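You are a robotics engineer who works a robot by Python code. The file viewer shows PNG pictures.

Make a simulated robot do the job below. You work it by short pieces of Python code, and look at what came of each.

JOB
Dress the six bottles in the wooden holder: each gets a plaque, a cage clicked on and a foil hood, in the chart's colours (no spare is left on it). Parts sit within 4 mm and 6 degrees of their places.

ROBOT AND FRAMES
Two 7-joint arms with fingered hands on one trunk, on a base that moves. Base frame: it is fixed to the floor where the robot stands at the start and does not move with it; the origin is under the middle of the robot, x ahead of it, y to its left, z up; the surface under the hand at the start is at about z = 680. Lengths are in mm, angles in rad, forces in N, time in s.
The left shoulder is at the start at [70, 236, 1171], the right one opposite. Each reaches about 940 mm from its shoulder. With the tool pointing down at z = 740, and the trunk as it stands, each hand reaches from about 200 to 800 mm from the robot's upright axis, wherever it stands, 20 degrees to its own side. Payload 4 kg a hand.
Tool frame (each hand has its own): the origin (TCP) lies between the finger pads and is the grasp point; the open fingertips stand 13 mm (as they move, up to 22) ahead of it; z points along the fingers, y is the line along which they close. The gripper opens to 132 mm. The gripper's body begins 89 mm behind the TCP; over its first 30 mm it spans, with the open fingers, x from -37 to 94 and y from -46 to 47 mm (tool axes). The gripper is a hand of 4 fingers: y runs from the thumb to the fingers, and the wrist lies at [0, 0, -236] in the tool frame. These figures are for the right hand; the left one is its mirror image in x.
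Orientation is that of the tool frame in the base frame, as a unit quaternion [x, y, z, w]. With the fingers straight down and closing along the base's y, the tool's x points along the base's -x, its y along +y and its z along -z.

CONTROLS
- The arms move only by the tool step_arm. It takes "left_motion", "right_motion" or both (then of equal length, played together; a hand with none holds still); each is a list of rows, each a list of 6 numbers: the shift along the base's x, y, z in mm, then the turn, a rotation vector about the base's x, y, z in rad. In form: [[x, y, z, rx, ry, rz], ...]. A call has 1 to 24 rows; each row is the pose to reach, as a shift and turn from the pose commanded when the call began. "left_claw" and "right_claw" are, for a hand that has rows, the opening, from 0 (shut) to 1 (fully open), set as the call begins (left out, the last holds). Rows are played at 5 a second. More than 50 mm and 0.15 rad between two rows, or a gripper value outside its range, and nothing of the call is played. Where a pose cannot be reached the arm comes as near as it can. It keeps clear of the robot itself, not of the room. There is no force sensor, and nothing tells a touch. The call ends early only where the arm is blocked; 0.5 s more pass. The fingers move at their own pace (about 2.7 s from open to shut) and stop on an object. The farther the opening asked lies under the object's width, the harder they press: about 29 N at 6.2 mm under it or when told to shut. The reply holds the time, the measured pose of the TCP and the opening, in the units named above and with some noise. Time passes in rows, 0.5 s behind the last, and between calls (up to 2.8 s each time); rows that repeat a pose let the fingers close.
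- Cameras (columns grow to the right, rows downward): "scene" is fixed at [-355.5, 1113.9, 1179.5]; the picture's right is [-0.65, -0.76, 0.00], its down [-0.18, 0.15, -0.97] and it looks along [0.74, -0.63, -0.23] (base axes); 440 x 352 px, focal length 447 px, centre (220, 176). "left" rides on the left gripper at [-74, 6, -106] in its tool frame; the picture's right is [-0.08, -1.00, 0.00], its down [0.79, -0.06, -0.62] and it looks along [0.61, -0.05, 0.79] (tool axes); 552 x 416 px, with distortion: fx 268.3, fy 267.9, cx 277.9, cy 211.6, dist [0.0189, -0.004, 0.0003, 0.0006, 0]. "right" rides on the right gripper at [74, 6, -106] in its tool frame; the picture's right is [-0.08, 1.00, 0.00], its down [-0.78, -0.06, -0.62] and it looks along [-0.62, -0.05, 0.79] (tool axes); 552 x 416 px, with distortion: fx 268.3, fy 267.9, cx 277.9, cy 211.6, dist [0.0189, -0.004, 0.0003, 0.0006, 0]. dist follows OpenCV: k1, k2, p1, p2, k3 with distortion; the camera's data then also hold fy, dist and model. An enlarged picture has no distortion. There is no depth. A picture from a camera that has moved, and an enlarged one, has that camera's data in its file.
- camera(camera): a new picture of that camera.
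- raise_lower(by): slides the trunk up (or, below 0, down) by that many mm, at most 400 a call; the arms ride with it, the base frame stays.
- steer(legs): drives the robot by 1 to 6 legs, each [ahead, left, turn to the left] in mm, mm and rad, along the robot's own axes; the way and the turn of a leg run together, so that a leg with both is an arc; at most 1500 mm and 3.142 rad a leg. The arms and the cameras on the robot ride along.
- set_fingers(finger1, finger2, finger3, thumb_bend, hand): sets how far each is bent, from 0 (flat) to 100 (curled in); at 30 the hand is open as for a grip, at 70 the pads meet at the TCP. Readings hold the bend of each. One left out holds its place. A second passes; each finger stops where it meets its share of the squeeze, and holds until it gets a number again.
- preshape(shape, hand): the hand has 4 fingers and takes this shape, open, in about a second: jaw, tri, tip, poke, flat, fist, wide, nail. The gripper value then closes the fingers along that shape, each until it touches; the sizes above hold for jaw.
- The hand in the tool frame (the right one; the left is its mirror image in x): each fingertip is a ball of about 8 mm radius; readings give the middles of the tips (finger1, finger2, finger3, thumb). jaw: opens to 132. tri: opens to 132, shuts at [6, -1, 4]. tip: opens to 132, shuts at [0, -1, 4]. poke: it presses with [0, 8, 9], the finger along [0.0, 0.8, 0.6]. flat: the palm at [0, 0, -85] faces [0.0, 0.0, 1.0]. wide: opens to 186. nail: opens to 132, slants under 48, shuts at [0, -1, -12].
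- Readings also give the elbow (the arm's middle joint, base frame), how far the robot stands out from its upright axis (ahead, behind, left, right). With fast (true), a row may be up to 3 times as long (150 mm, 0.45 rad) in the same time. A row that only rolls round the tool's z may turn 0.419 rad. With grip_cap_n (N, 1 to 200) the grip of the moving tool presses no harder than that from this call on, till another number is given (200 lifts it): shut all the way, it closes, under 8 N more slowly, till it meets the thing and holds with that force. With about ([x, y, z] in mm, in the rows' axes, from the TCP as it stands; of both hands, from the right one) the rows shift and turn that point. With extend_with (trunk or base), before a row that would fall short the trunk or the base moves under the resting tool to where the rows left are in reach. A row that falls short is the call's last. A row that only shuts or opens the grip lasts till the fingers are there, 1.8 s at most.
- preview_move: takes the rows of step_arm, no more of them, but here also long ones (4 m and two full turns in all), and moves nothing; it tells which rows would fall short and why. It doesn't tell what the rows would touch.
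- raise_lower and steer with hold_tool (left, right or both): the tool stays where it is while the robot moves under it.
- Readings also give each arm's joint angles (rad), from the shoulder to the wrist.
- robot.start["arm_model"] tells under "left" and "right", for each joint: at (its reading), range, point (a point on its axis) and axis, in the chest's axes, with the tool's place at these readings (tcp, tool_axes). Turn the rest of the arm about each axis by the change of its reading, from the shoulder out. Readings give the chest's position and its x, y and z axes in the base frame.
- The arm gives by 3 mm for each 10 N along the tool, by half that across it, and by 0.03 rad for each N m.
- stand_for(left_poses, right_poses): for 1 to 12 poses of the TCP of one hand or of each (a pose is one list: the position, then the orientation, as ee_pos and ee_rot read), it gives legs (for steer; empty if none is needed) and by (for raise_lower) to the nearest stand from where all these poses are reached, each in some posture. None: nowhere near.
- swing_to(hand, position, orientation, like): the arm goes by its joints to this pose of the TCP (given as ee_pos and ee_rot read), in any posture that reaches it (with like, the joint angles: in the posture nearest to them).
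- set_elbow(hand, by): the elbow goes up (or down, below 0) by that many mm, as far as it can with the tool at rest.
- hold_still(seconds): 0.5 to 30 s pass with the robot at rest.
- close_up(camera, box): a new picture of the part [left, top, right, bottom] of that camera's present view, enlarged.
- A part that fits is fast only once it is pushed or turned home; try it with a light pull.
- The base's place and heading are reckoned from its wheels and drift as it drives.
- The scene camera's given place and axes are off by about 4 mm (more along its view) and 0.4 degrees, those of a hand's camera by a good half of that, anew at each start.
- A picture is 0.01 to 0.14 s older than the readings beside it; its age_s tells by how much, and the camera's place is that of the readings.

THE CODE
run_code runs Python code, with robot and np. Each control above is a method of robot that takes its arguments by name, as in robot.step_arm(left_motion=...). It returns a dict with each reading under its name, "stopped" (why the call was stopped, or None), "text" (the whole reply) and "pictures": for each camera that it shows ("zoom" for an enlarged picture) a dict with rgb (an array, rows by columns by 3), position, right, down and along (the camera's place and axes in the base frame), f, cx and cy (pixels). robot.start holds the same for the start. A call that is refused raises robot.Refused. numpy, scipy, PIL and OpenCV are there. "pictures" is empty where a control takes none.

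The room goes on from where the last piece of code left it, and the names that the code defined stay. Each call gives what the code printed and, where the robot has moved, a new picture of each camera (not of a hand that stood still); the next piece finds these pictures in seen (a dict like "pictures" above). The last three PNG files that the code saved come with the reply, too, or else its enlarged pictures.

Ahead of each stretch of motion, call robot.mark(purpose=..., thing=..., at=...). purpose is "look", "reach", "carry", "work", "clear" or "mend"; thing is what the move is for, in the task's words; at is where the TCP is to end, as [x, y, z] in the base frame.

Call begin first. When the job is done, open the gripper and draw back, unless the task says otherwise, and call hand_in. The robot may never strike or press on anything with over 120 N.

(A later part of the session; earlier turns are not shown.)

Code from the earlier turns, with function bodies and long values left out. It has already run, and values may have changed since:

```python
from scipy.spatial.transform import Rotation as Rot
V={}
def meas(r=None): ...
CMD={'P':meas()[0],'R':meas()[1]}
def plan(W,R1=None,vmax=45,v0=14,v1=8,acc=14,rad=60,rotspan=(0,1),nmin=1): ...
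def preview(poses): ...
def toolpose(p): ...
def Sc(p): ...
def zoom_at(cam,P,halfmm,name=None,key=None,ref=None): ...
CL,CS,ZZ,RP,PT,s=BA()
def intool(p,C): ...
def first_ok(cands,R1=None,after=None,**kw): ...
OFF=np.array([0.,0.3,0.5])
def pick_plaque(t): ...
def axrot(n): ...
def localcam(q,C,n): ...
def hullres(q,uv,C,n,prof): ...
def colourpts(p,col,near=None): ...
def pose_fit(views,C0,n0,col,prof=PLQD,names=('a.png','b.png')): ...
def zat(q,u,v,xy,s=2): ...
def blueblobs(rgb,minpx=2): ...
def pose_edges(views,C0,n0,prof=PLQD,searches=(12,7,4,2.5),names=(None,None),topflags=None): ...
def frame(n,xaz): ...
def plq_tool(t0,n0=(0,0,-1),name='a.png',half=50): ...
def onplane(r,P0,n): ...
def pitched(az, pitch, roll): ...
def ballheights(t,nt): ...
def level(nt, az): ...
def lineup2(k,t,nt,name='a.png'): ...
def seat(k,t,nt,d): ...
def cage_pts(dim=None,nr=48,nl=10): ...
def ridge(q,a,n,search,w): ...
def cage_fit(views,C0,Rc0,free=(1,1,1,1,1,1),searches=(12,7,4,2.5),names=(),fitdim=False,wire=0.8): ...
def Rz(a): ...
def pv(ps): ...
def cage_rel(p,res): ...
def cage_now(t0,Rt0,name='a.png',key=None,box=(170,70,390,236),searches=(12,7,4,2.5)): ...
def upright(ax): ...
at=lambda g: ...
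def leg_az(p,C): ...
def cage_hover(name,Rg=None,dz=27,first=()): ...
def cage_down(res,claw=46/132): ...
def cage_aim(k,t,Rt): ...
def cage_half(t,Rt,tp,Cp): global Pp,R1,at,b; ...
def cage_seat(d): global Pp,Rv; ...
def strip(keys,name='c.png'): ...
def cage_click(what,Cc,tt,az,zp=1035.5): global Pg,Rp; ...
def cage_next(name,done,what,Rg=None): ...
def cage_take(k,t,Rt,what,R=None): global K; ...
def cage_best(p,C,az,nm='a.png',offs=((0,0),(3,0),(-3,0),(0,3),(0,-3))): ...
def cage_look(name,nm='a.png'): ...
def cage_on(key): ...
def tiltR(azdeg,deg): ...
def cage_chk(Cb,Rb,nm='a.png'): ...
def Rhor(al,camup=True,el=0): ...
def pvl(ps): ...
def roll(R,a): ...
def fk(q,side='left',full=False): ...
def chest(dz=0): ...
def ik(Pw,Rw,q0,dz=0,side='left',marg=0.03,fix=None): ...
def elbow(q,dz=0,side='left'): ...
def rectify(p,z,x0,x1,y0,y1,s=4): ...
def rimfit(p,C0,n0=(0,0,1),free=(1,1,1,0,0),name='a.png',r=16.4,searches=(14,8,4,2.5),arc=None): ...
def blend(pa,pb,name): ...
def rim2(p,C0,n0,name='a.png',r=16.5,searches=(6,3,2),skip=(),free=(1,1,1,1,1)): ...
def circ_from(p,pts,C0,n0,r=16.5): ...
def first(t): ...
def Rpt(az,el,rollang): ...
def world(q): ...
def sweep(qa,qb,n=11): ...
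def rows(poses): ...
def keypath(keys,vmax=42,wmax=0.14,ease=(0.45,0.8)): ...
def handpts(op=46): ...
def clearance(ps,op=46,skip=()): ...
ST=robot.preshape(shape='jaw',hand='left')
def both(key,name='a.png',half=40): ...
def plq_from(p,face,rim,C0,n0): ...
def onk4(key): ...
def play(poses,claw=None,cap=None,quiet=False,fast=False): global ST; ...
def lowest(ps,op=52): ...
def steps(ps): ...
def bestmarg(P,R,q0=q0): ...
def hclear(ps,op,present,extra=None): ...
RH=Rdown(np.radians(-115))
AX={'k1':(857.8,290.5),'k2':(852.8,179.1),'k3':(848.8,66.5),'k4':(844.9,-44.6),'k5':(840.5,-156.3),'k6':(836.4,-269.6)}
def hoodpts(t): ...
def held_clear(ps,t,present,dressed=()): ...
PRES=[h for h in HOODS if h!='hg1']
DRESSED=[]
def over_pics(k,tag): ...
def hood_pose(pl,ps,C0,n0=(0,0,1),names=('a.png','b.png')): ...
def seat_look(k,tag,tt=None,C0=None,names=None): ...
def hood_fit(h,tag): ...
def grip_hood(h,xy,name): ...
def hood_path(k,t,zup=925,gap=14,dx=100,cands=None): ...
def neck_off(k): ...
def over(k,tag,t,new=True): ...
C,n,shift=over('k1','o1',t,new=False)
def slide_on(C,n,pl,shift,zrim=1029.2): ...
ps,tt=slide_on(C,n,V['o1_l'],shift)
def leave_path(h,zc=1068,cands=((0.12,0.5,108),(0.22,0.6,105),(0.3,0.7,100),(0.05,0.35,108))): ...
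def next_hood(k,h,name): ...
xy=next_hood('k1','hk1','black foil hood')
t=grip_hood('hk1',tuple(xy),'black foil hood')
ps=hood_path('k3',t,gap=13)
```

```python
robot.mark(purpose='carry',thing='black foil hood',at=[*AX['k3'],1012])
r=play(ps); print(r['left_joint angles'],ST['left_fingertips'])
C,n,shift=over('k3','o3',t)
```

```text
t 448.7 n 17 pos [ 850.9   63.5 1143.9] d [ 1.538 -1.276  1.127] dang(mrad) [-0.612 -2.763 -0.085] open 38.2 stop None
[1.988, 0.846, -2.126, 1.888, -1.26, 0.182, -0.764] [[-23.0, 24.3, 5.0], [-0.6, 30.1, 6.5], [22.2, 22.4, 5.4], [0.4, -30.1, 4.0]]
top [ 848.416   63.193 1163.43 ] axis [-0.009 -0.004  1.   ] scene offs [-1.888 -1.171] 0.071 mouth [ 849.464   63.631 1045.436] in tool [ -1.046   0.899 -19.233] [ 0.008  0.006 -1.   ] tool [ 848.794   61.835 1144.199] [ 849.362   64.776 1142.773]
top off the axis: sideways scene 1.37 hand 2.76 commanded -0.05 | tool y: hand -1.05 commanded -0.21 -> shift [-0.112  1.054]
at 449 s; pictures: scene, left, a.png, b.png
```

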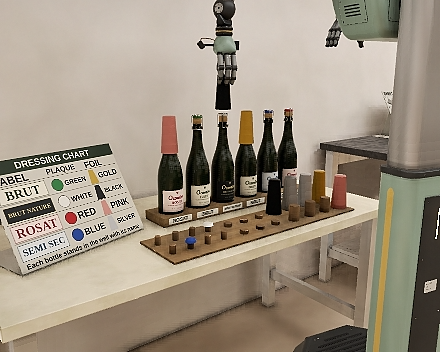

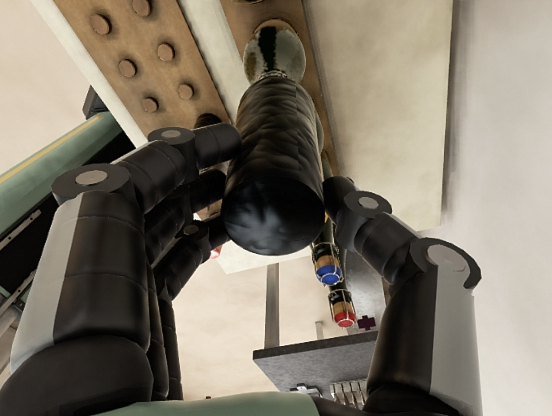

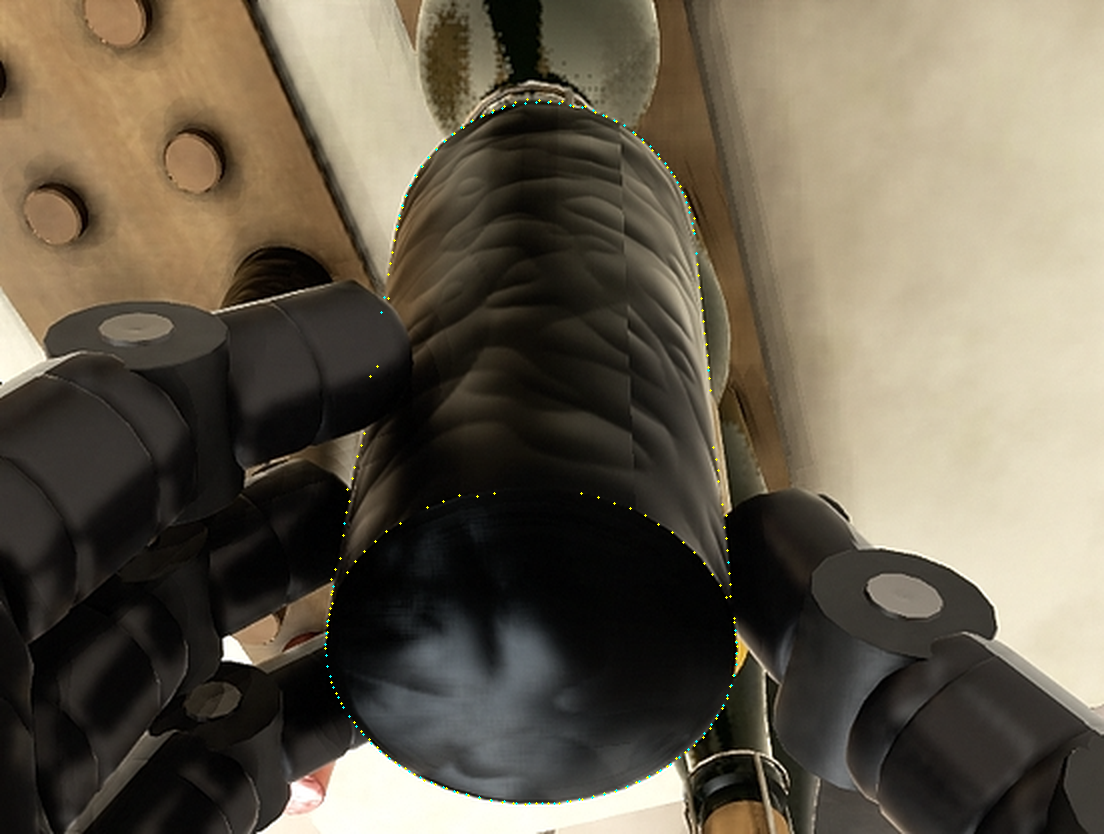

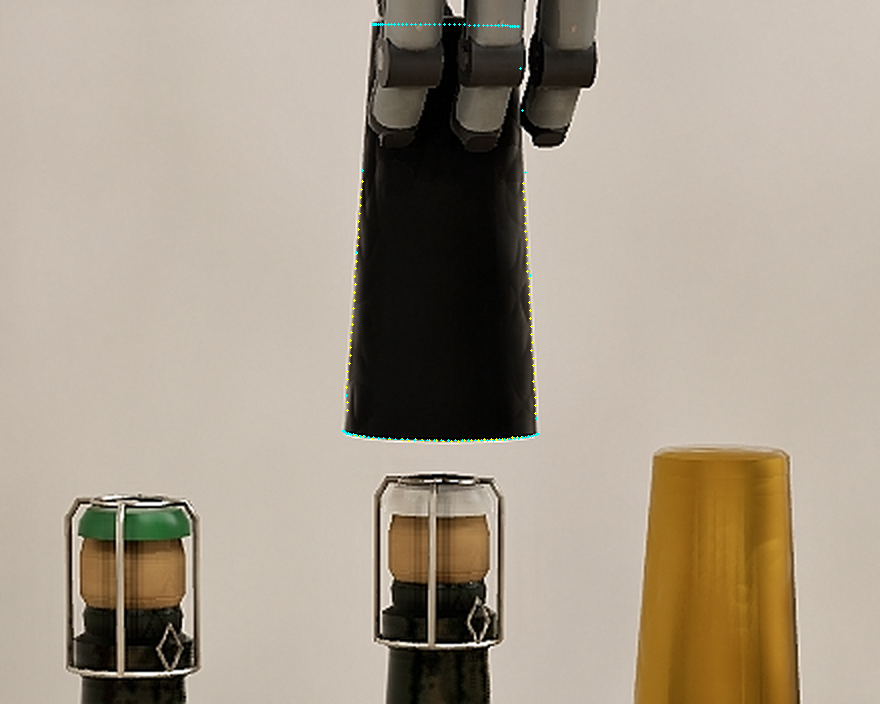

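```python
ps,tt=slide_on(C,n,V['o3_l'],shift+[-0.2,0.1])
play(ps); print(ST['left_fingertips'])
seat_look('k3','t3',tt);
```

```text
t 451.3 n 11 pos [ 847.6   65.1 1011.8] d [-1.279 -0.759  1.833] dang(mrad) [-0.592 -2.124 -0.078] open 38.2 stop None
[[-23.0, 24.3, 5.0], [-0.6, 30.1, 6.5], [22.2, 22.4, 5.4], [0.4, -30.1, 4.0]]
top [ 846.998   66.351 1031.915] axis [-0.    -0.007  1.   ] scene offs [-0.313 -0.598] scene z 1031.32 res 0.074 in tool [ -0.992   0.723 -19.523] [ 0.012  0.002 -1.   ]
at 451 s; pictures: scene, left, a.png, b.png
```

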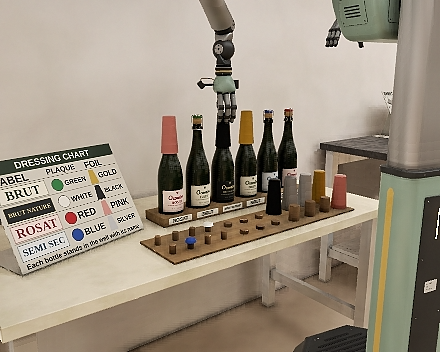

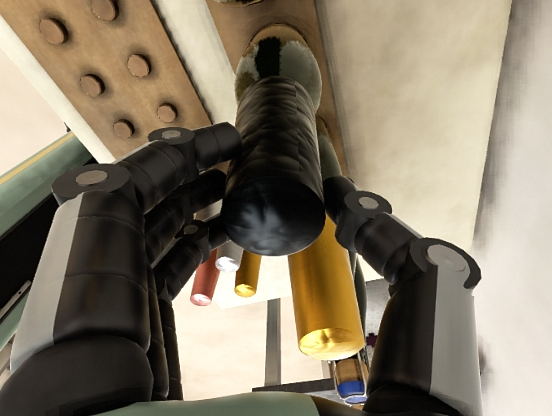

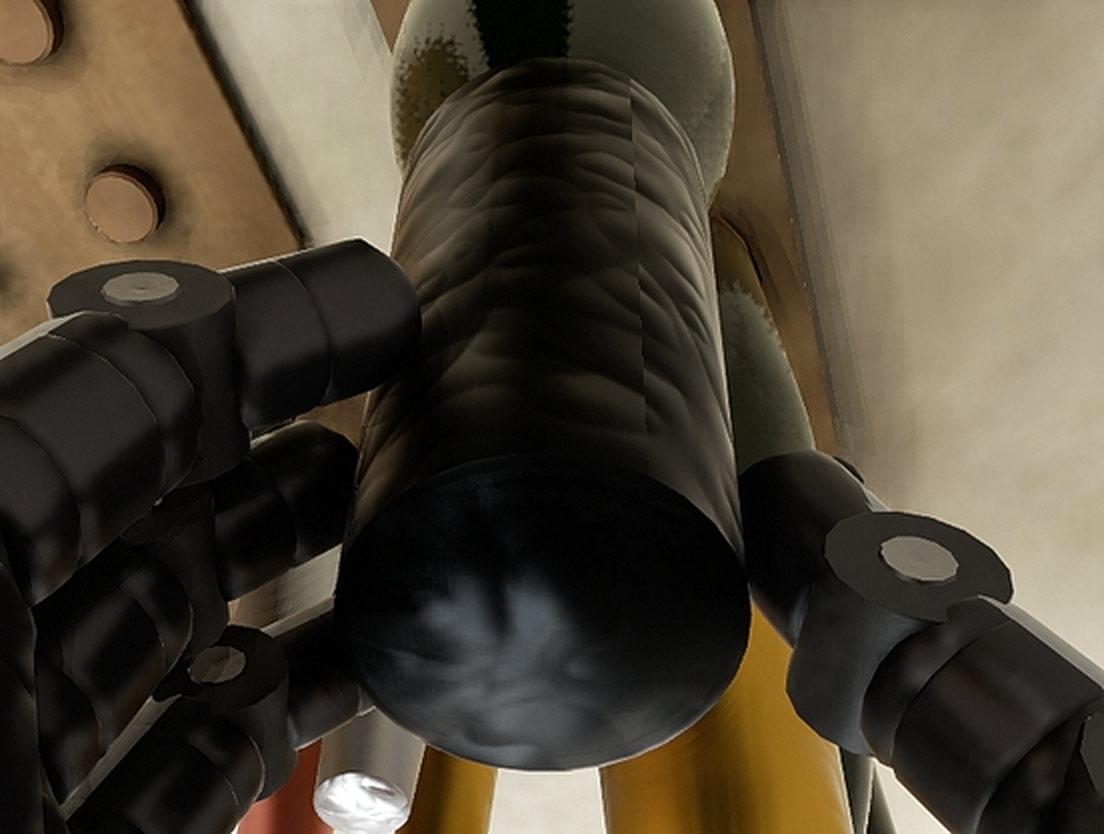

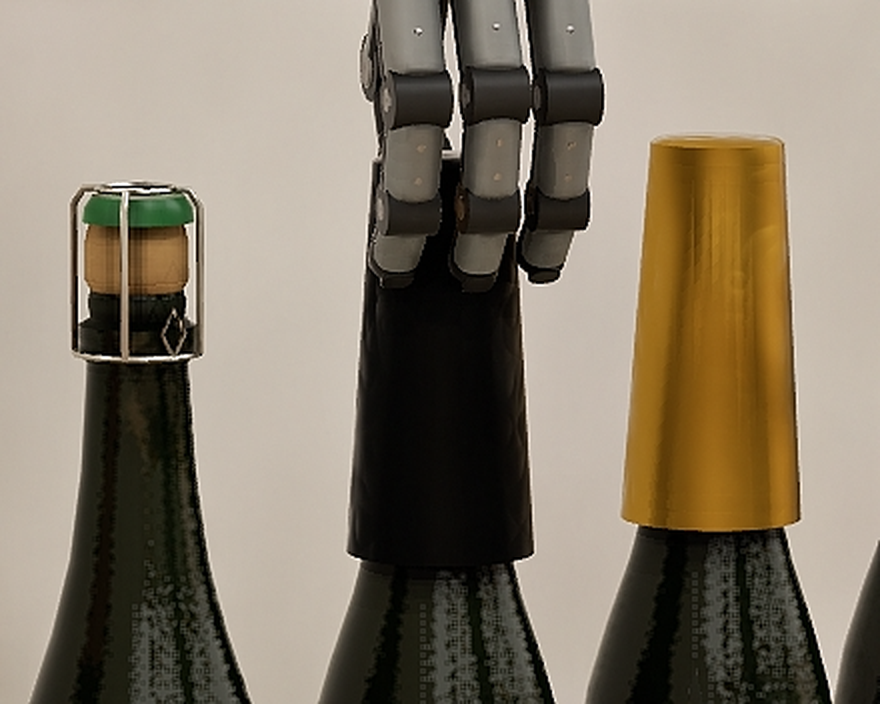

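```python
DRESSED.append('k3')
xy=next_hood('k3','hp2','pink foil hood')
```

```text
(0.12, 0.5, 108) margin 0.35 clear 29.2 True 32.2
t 452.7 n 1 pos [ 847.9   65.7 1012.1] d [-0.979 -0.159  2.133] dang(mrad) [-0.592 -2.124 -0.078] open 59.8 stop None
[[-22.4, 37.3, 4.2], [0.0, 38.0, 4.4], [23.3, 38.3, 5.5], [-0.2, -40.0, 4.2]]
t 457.0 n 16 pos [ 564.8 -252.9  831.2] d [-0.22   1.361  1.2  ] dang(mrad) [ 1.537 -6.135  1.602] open 59.8 stop None
hp2 [ 563.28 -254.45  805.3 ] 0.076 in tool [ 0.412  0.408 25.728] tool [ 563.739 -254.281  831.03 ] cmd [ 565.02  -254.261  830.   ]
grasp at [ 564.971 -254.863]
at 457 s; pictures: scene, left, b.png, a.png
```

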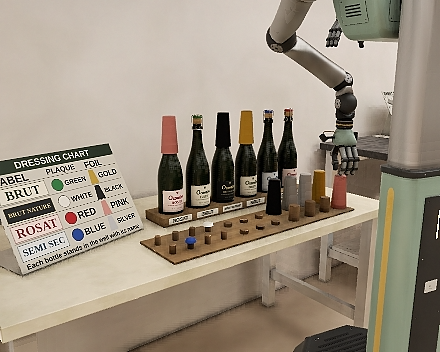

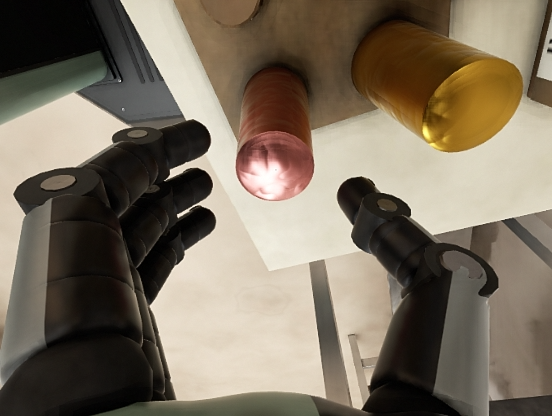

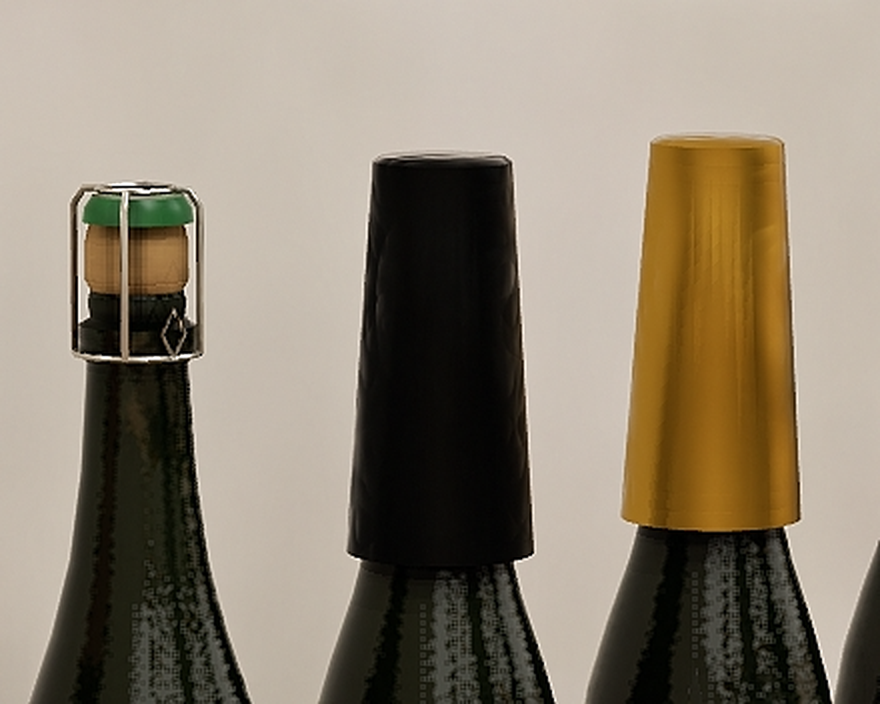

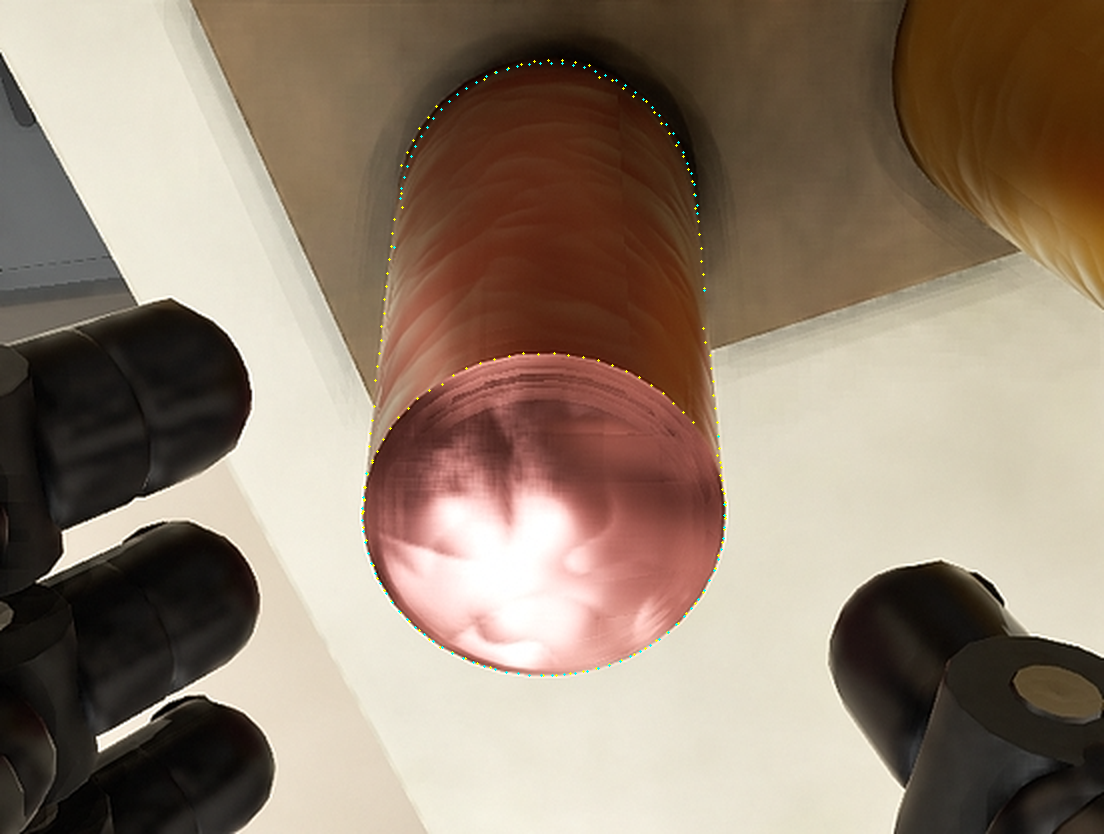

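```python
t=grip_hood('hp2',tuple(xy),'pink foil hood')
PRES.remove('hp2')
ps=hood_path('k6',t,gap=13)
print(len(ps),held_clear(ps,t,PRES,DRESSED)); print([ (bestmarg(p,R) or [None])[0] for p,R in ps[5::2]])
# gap to the parked right hand
Pr=np.array(ST['right_ee_pos']); Rr=Rot.from_quat(ST['right_ee_rot']).as_matrix(); Hr=handpts(132)*[-1,1,1,1]; Xr=Pr+Hr[:,:3]@Rr.T; Hl=handpts(46)
print(Pr,ST['right_elbow'] if 'right_elbow' in ST else '',min((np.linalg.norm((P+Hl[:,:3]@R.T)[:,None]-Xr[None],axis=2)-Hl[:,3:4]-Hr[None,:,3]).min() for P,R in ps))
```

```text
t 458.2 n 4 pos [ 566.4 -253.8  787.3] d [1.429 1.063 0.3  ] dang(mrad) [ 2.149 -3.373  1.602] open 59.8 stop None
t 459.3 n 1 pos [ 566.4 -253.6  787.5] d [1.429 1.263 0.5  ] dang(mrad) [ 1.537 -6.135  1.602] open 41.1 stop None
[[-23.1, 26.9, 5.2], [0.3, 30.8, 4.7], [22.4, 25.9, 4.8], [-0.2, -29.6, 2.1]]
[ 565.904 -254.774  806.066] [0. 0. 1.] 0.064 in tool [ -0.583   0.768 -18.099] [-0.004 -0.004 -1.   ]
17 ((38.8, 0, 'hg2'), (13.3, 15, 'k6'))
[np.float64(0.24), np.float64(0.27), np.float64(0.32), np.float64(0.36), np.float64(0.34), np.float64(0.3)]
[ 715.4 -453.  1280.1] [463.3, -599.5, 1609.0] 22.062675287895544
at 459 s; pictures: scene, left, a.png, c.png, b.png
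```

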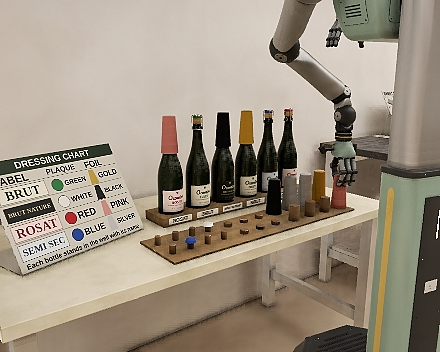

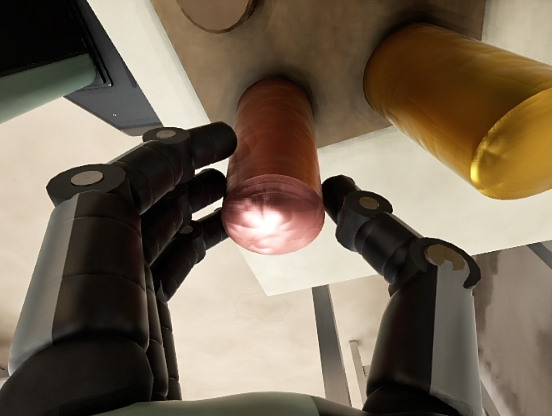

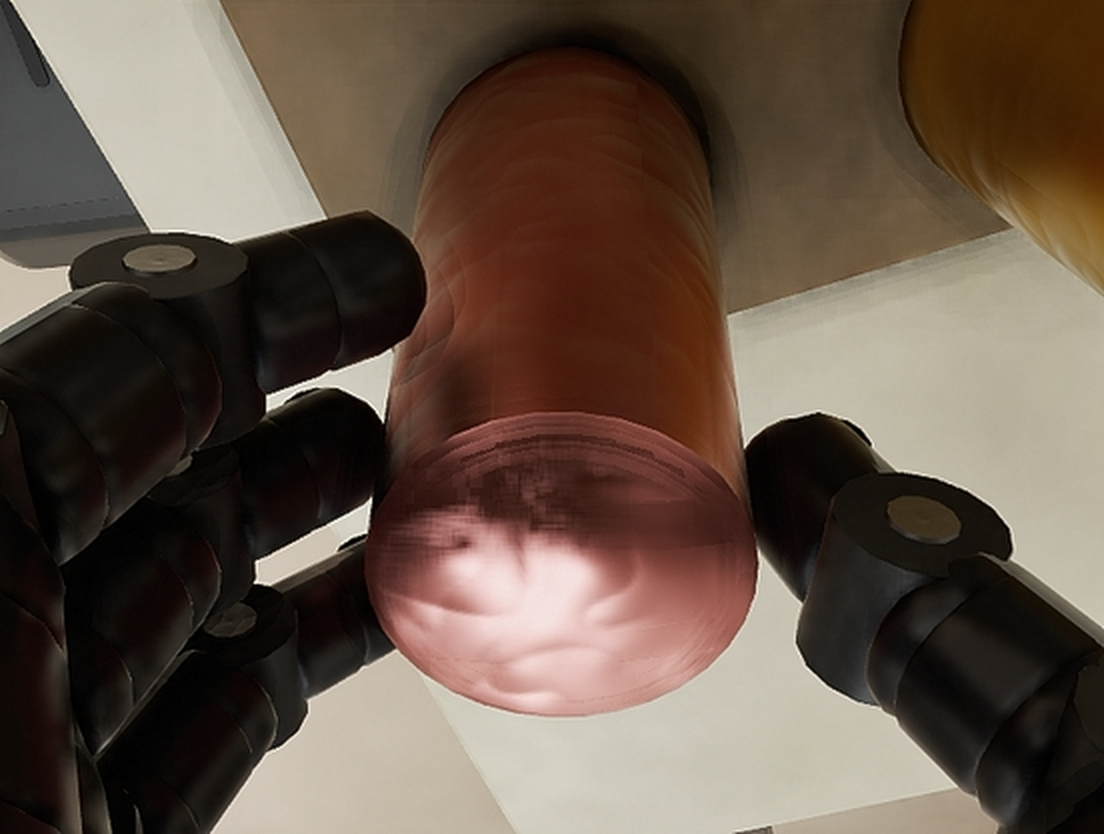

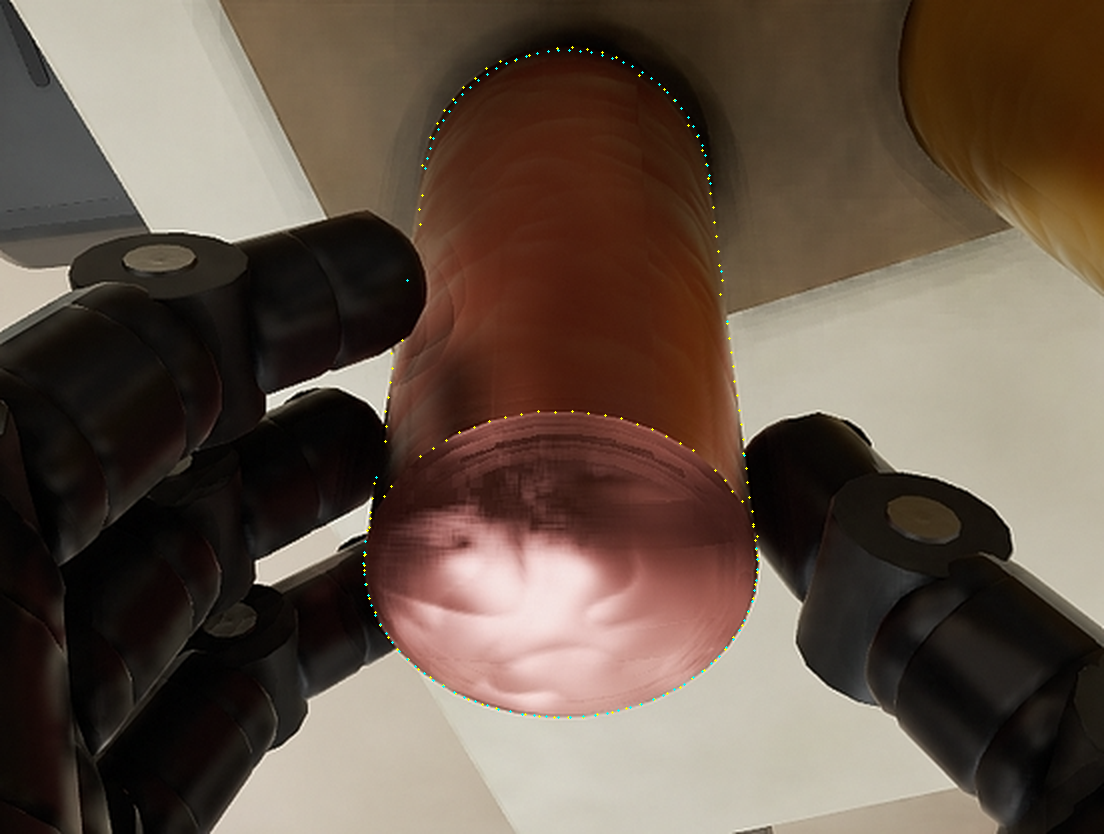

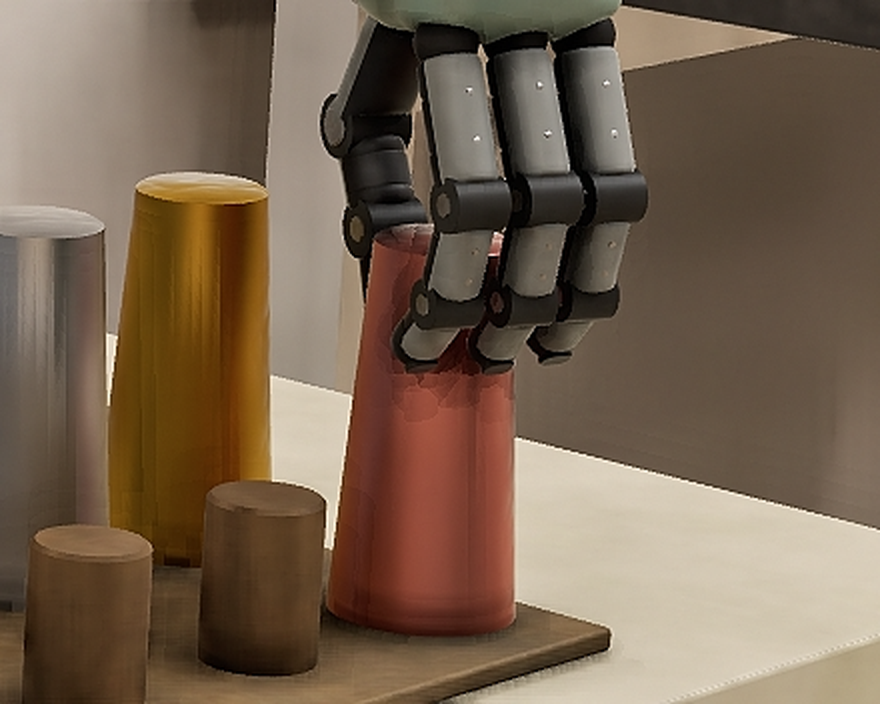

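```python
P0=CMD['P'].copy(); h=np.array(AX['k6'])-(RH@np.r_[t[0],t[1],0])[:2]-OFF[:2]; zh=1031+13+118+t[2]
W=[[P0[0],P0[1],950],[660,-235,1045],[748,-236,zh+4],[*h,zh]]
ps=first_ok([(W,[35,120,50])],None,after=[[*h,1075],[*h,1010]],v0=3,acc=9,v1=6)
g=min((np.linalg.norm((P+Hl[:,:3]@R.T)[:,None]-Xr[None],axis=2)-Hl[:,3:4]-Hr[None,:,3]).min() for P,R in ps); hc=held_clear(ps,t,PRES,DRESSED)
print(len(ps),hc,g); assert g>30 and hc[1][0]>10
robot.mark(purpose='carry',thing='pink foil hood',at=[*AX['k6'],1012])
r=play([(P0,CMD['R'])]*2+ps); print(r['left_joint angles'],ST['left_fingertips'])
C,n,shift=over('k6','o6',t)
```

```text
17 ((38.8, 0, 'hg2'), (13.3, 15, 'k6')) 50.91012982694876
t 463.7 n 19 pos [ 837.9 -273.6 1143.4] d [ 1.05  -2.847 -0.501] dang(mrad) [-0.612 -2.761  1.602] open 37.9 stop None
[1.852, -0.065, -2.033, 1.232, -1.203, 0.414, -0.45] [[-23.3, 24.5, 4.5], [-0.2, 30.8, 6.3], [23.5, 23.4, 4.7], [-0.1, -29.0, 4.3]]
top [ 835.236 -272.419 1161.857] axis [-0.02  -0.003  1.   ] scene offs [ 0.331 -1.494] 0.073 mouth [ 837.626 -272.069 1043.882] in tool [ -0.439   1.675 -18.041] [ 0.009  0.014 -1.   ] tool [ 836.644 -273.505 1143.82 ] [ 836.85  -270.753 1143.901]
top off the axis: sideways scene 3.48 hand 2.73 commanded 0.5 | tool y: hand -0.13 commanded 0.91 -> shift [1.257 1.538]
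at 464 s; pictures: scene, left, a.png, b.png
```

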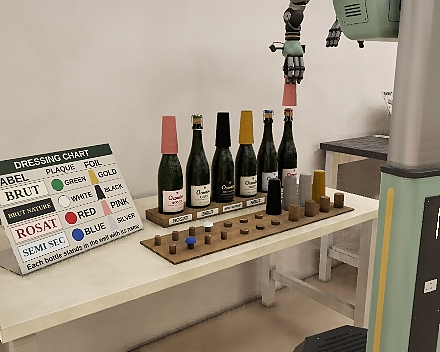

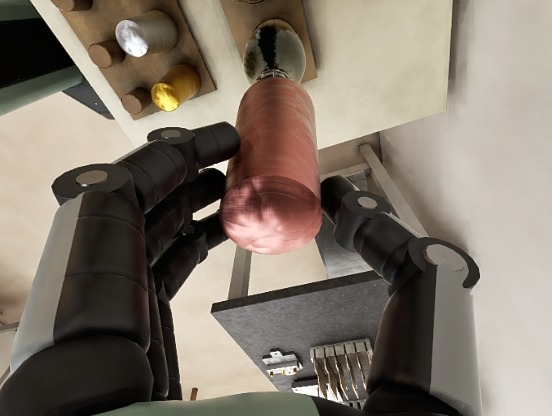

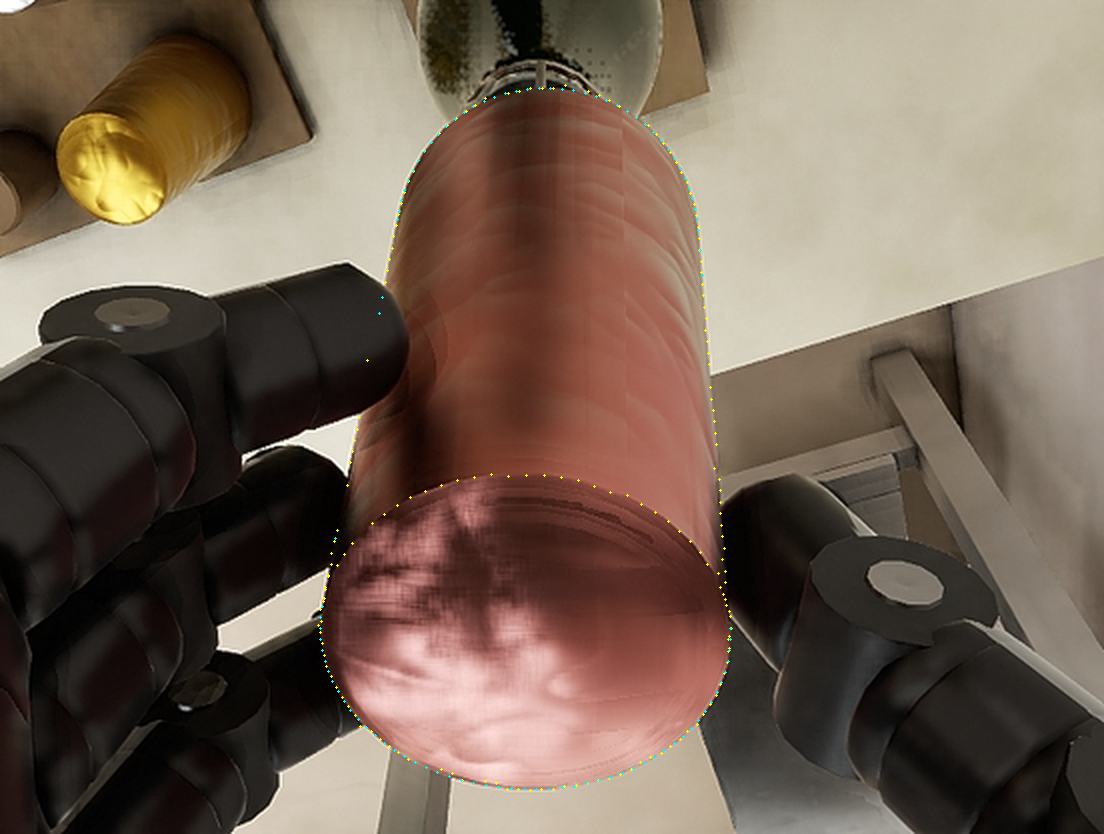

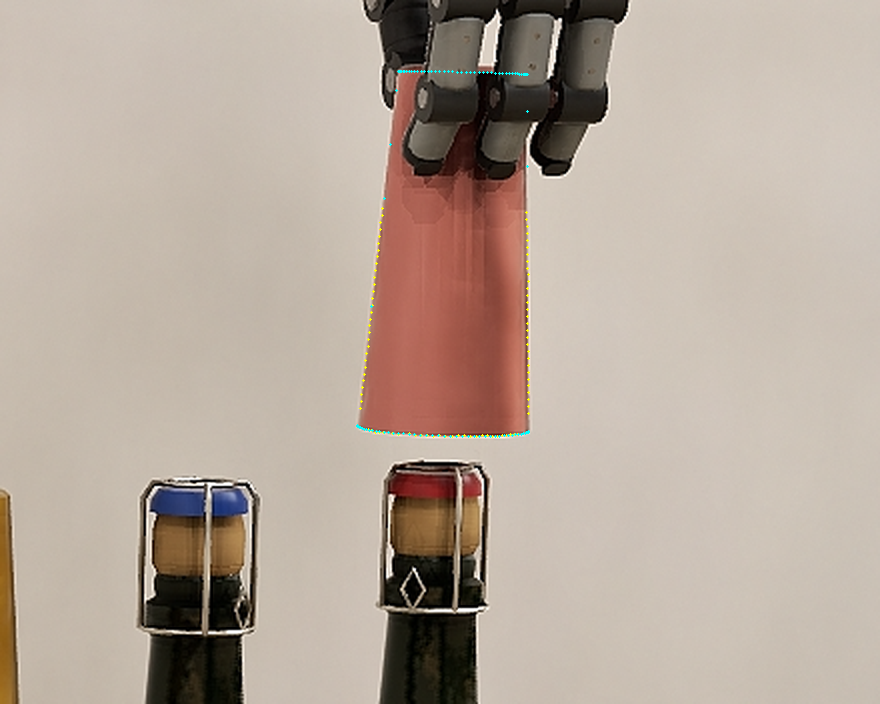

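```python
ps,tt=slide_on(C,n,V['o6_l'],np.array([0.9,1.6]))
play(ps); print(ST['left_fingertips'])
seat_look('k6','t6',tt);
```

```text
t 466.2 n 11 pos [ 838.7 -270.7 1012.8] d [ 1.316 -1.493  1.641] dang(mrad) [ 0.056 -0.774  1.603] open 37.9 stop None
[[-23.3, 24.5, 4.5], [-0.2, 30.8, 6.3], [23.5, 23.4, 4.7], [-0.1, -29.0, 4.3]]
top [ 836.644 -270.027 1030.736] axis [-0.001 -0.005  1.   ] scene offs [1.046 0.073] scene z 1030.81 res 0.064 in tool [ -0.276   1.608 -18.316] [ 0.016  0.012 -1.   ]
at 466 s; pictures: scene, left, a.png, b.png
```

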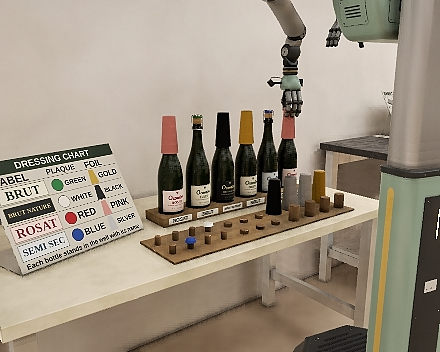

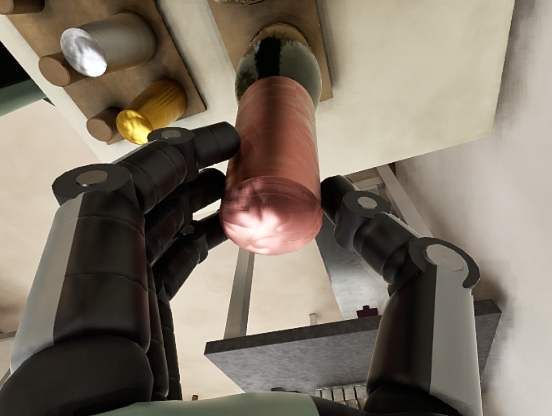

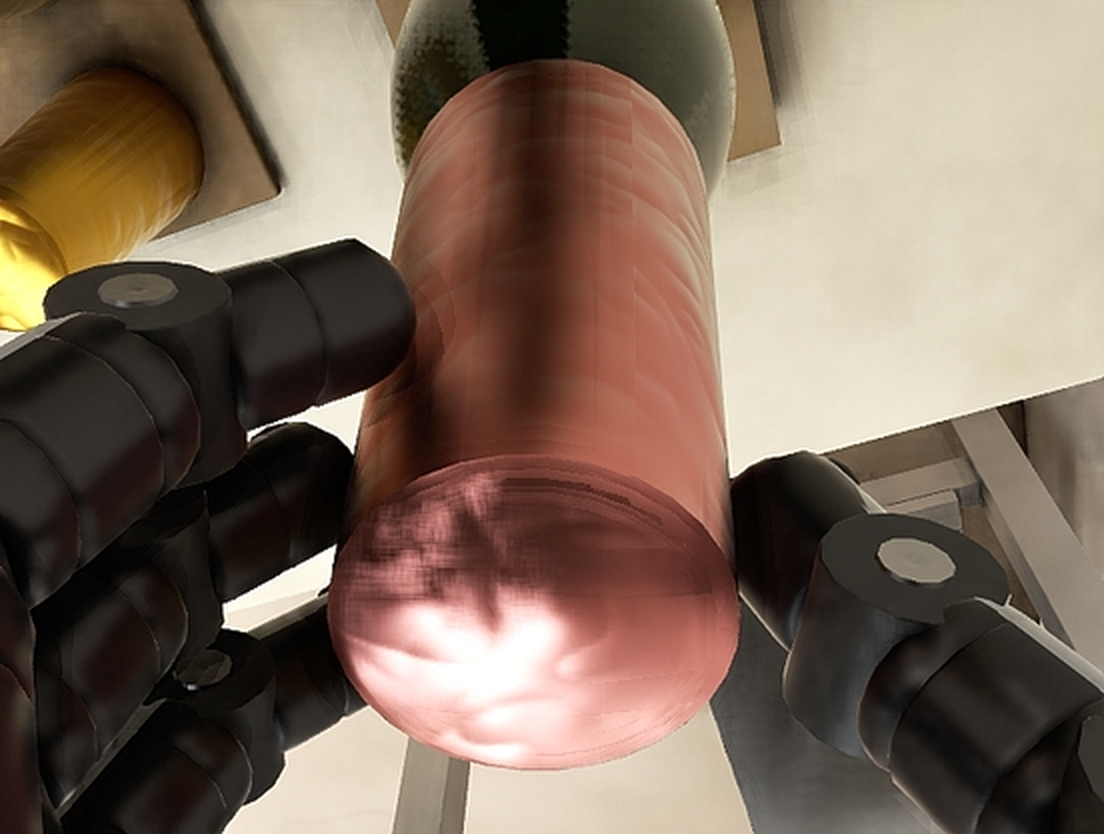

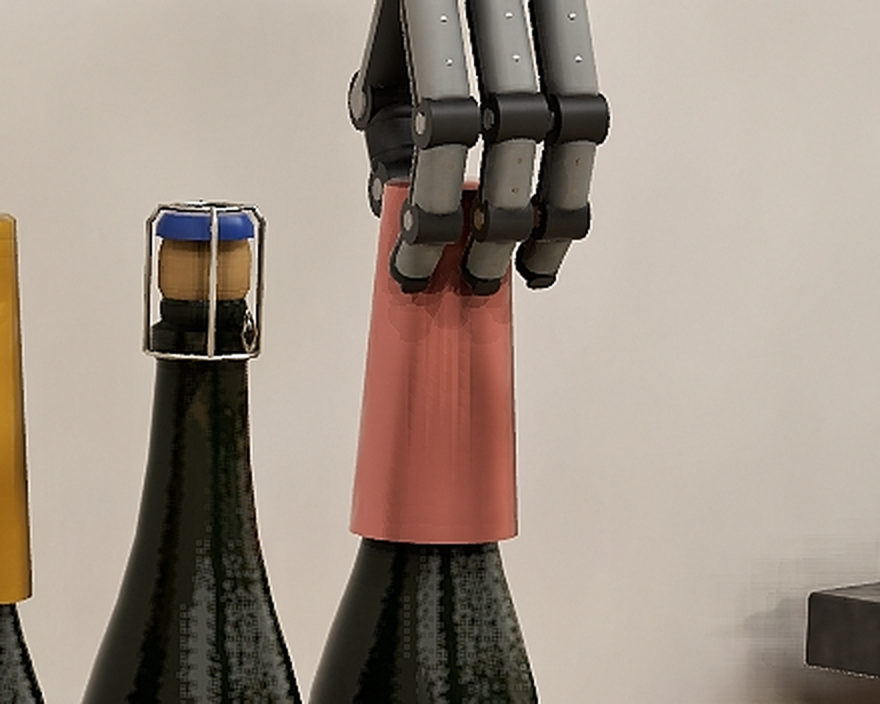

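```python
DRESSED.append('k6')
xy=next_hood('k6','hg2','gold foil hood')
```

```text
(0.12, 0.5, 108) margin 0.32 clear 18.1 True 26.0
t 467.7 n 1 pos [ 837.8 -269.3 1011.6] d [ 0.416 -0.093  0.441] dang(mrad) [ 1.131 -2.46   1.594] open 59.7 stop None
[[-22.6, 37.7, 4.4], [-0.2, 39.0, 5.0], [23.1, 37.2, 4.8], [0.3, -39.5, 4.0]]
t 470.6 n 12 pos [ 660.1 -257.2  830.3] d [-1.042  0.245  0.3  ] dang(mrad) [ 2.3    3.838 -0.085] open 59.8 stop None
hg2 [ 660.055 -257.798  805.3  ] 0.088 in tool [-1.002 -0.75  25.124] tool [ 659.076 -258.392  830.429] cmd [ 661.142 -257.445  830.   ]
grasp at [ 662.338 -257.766]
at 471 s; pictures: scene, left, b.png, a.png
```

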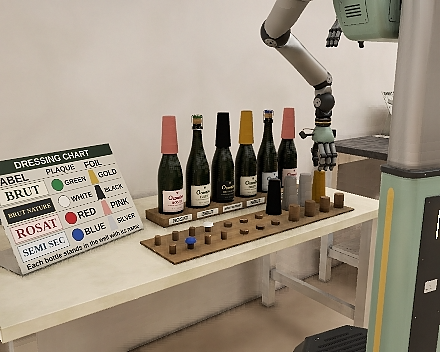

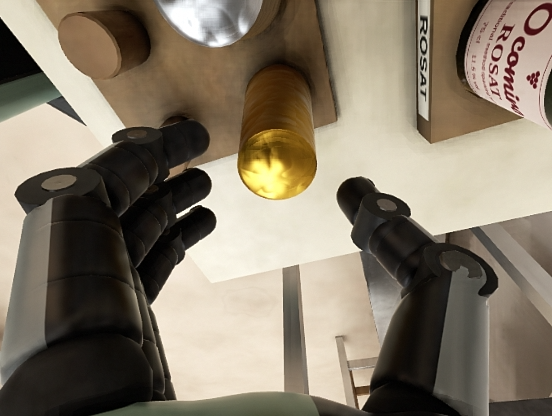

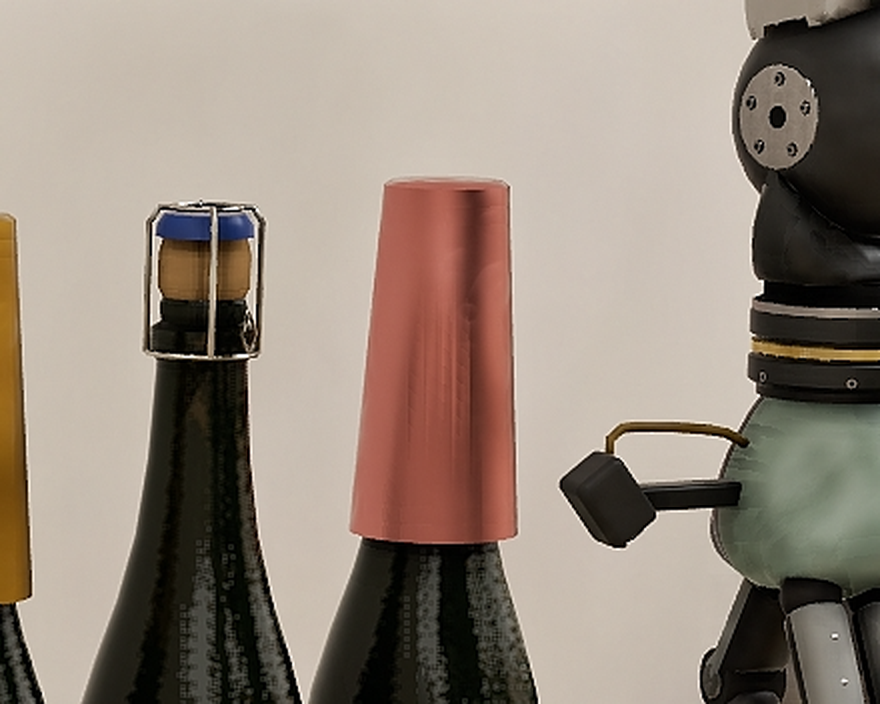

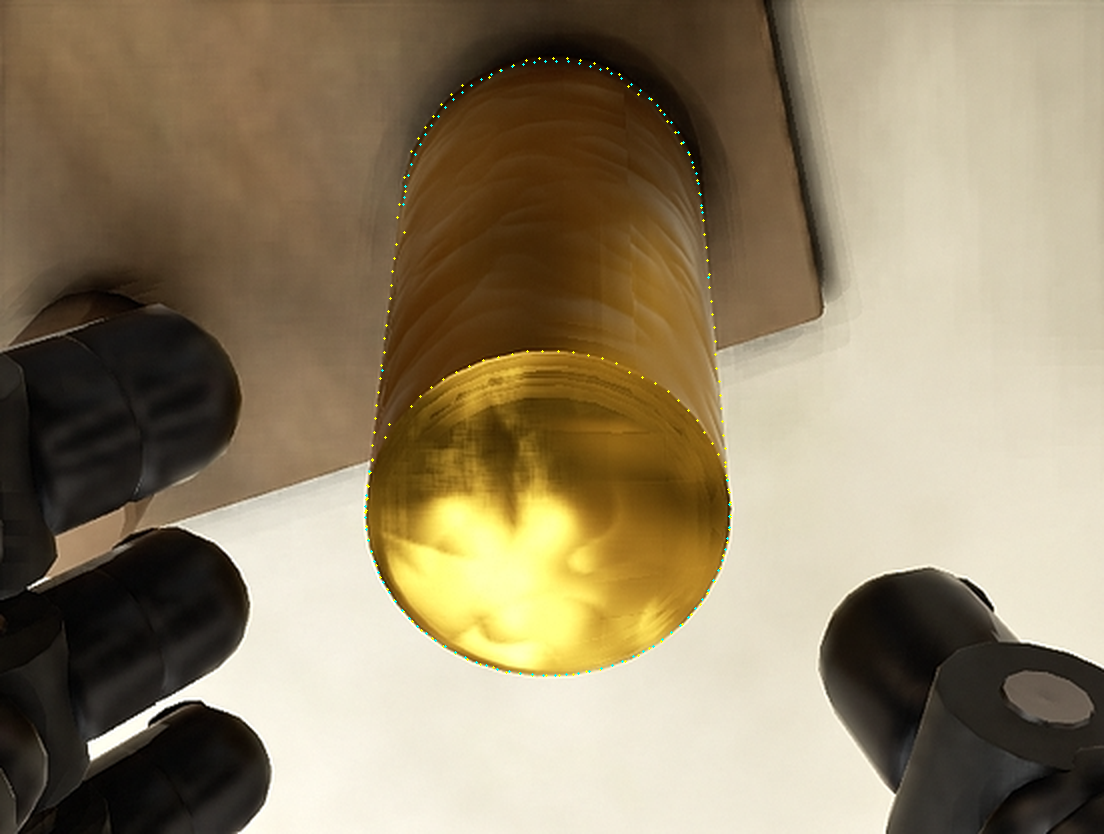

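```python
t=grip_hood('hg2',(661.9,-257.8),'gold foil hood')
PRES.remove('hg2')
ps=hood_path('k2',t,gap=14,dx=95)
print(len(ps),held_clear(ps,t,PRES,DRESSED),clearance(ps,46)); print([ (bestmarg(p,R) or [None])[0] for p,R in ps[5::2]]); print(np.round([p for p,_ in ps]))
```

```text
t 471.8 n 4 pos [ 661.6 -257.8  787. ] d [-0.3  0.   0. ] dang(mrad) [ 2.3    3.838 -0.085] open 59.8 stop None
t 473.1 n 1 pos [ 661.7 -258.2  787.2] d [-0.2 -0.4  0.2] dang(mrad) [ 0.612  2.763 -0.085] open 39.9 stop None
[[-23.2, 24.9, 4.9], [-0.5, 31.0, 5.8], [23.1, 25.0, 4.1], [0.1, -30.3, 3.9]]
[ 659.404 -258.281  806.435] [0. 0. 1.] 0.113 in tool [ -0.697   1.595 -18.961] [-0.     0.005 -1.   ]
21 ((22.3, 0, 'hs2'), (14.3, 19, 'k2')) (51.6, 11, 'k4', [0.0, -51.0, -12.0, 12.0])
[np.float64(0.33), np.float64(0.37), np.float64(0.37), np.float64(0.35), np.float64(0.27), np.float64(0.22), np.float64(0.19), np.float64(0.21)]
[[ 662. -258.  790.]
 [ 662. -258.  802.]
 [ 662. -258.  822.]
 [ 662. -258.  852.]
 [ 662. -258.  890.]
 [ 663. -255.  934.]
 [ 670. -224.  963.]
 [ 680. -184.  978.]
 [ 689. -144.  993.]
 [ 699. -103. 1008.]
 [ 709.  -64. 1025.]
 [ 718.  -25. 1043.]
 [ 727.   14. 1064.]
 [ 736.   51. 1086.]
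 [ 744.   87. 1110.]
 [ 756.  123. 1133.]
 [ 783.  150. 1145.]
 [ 812.  163. 1146.]
 [ 834.  171. 1145.]
 [ 848.  176. 1144.]
 [ 854.  177. 1144.]]
at 473 s; pictures: scene, left, a.png, c.png, b.png
```

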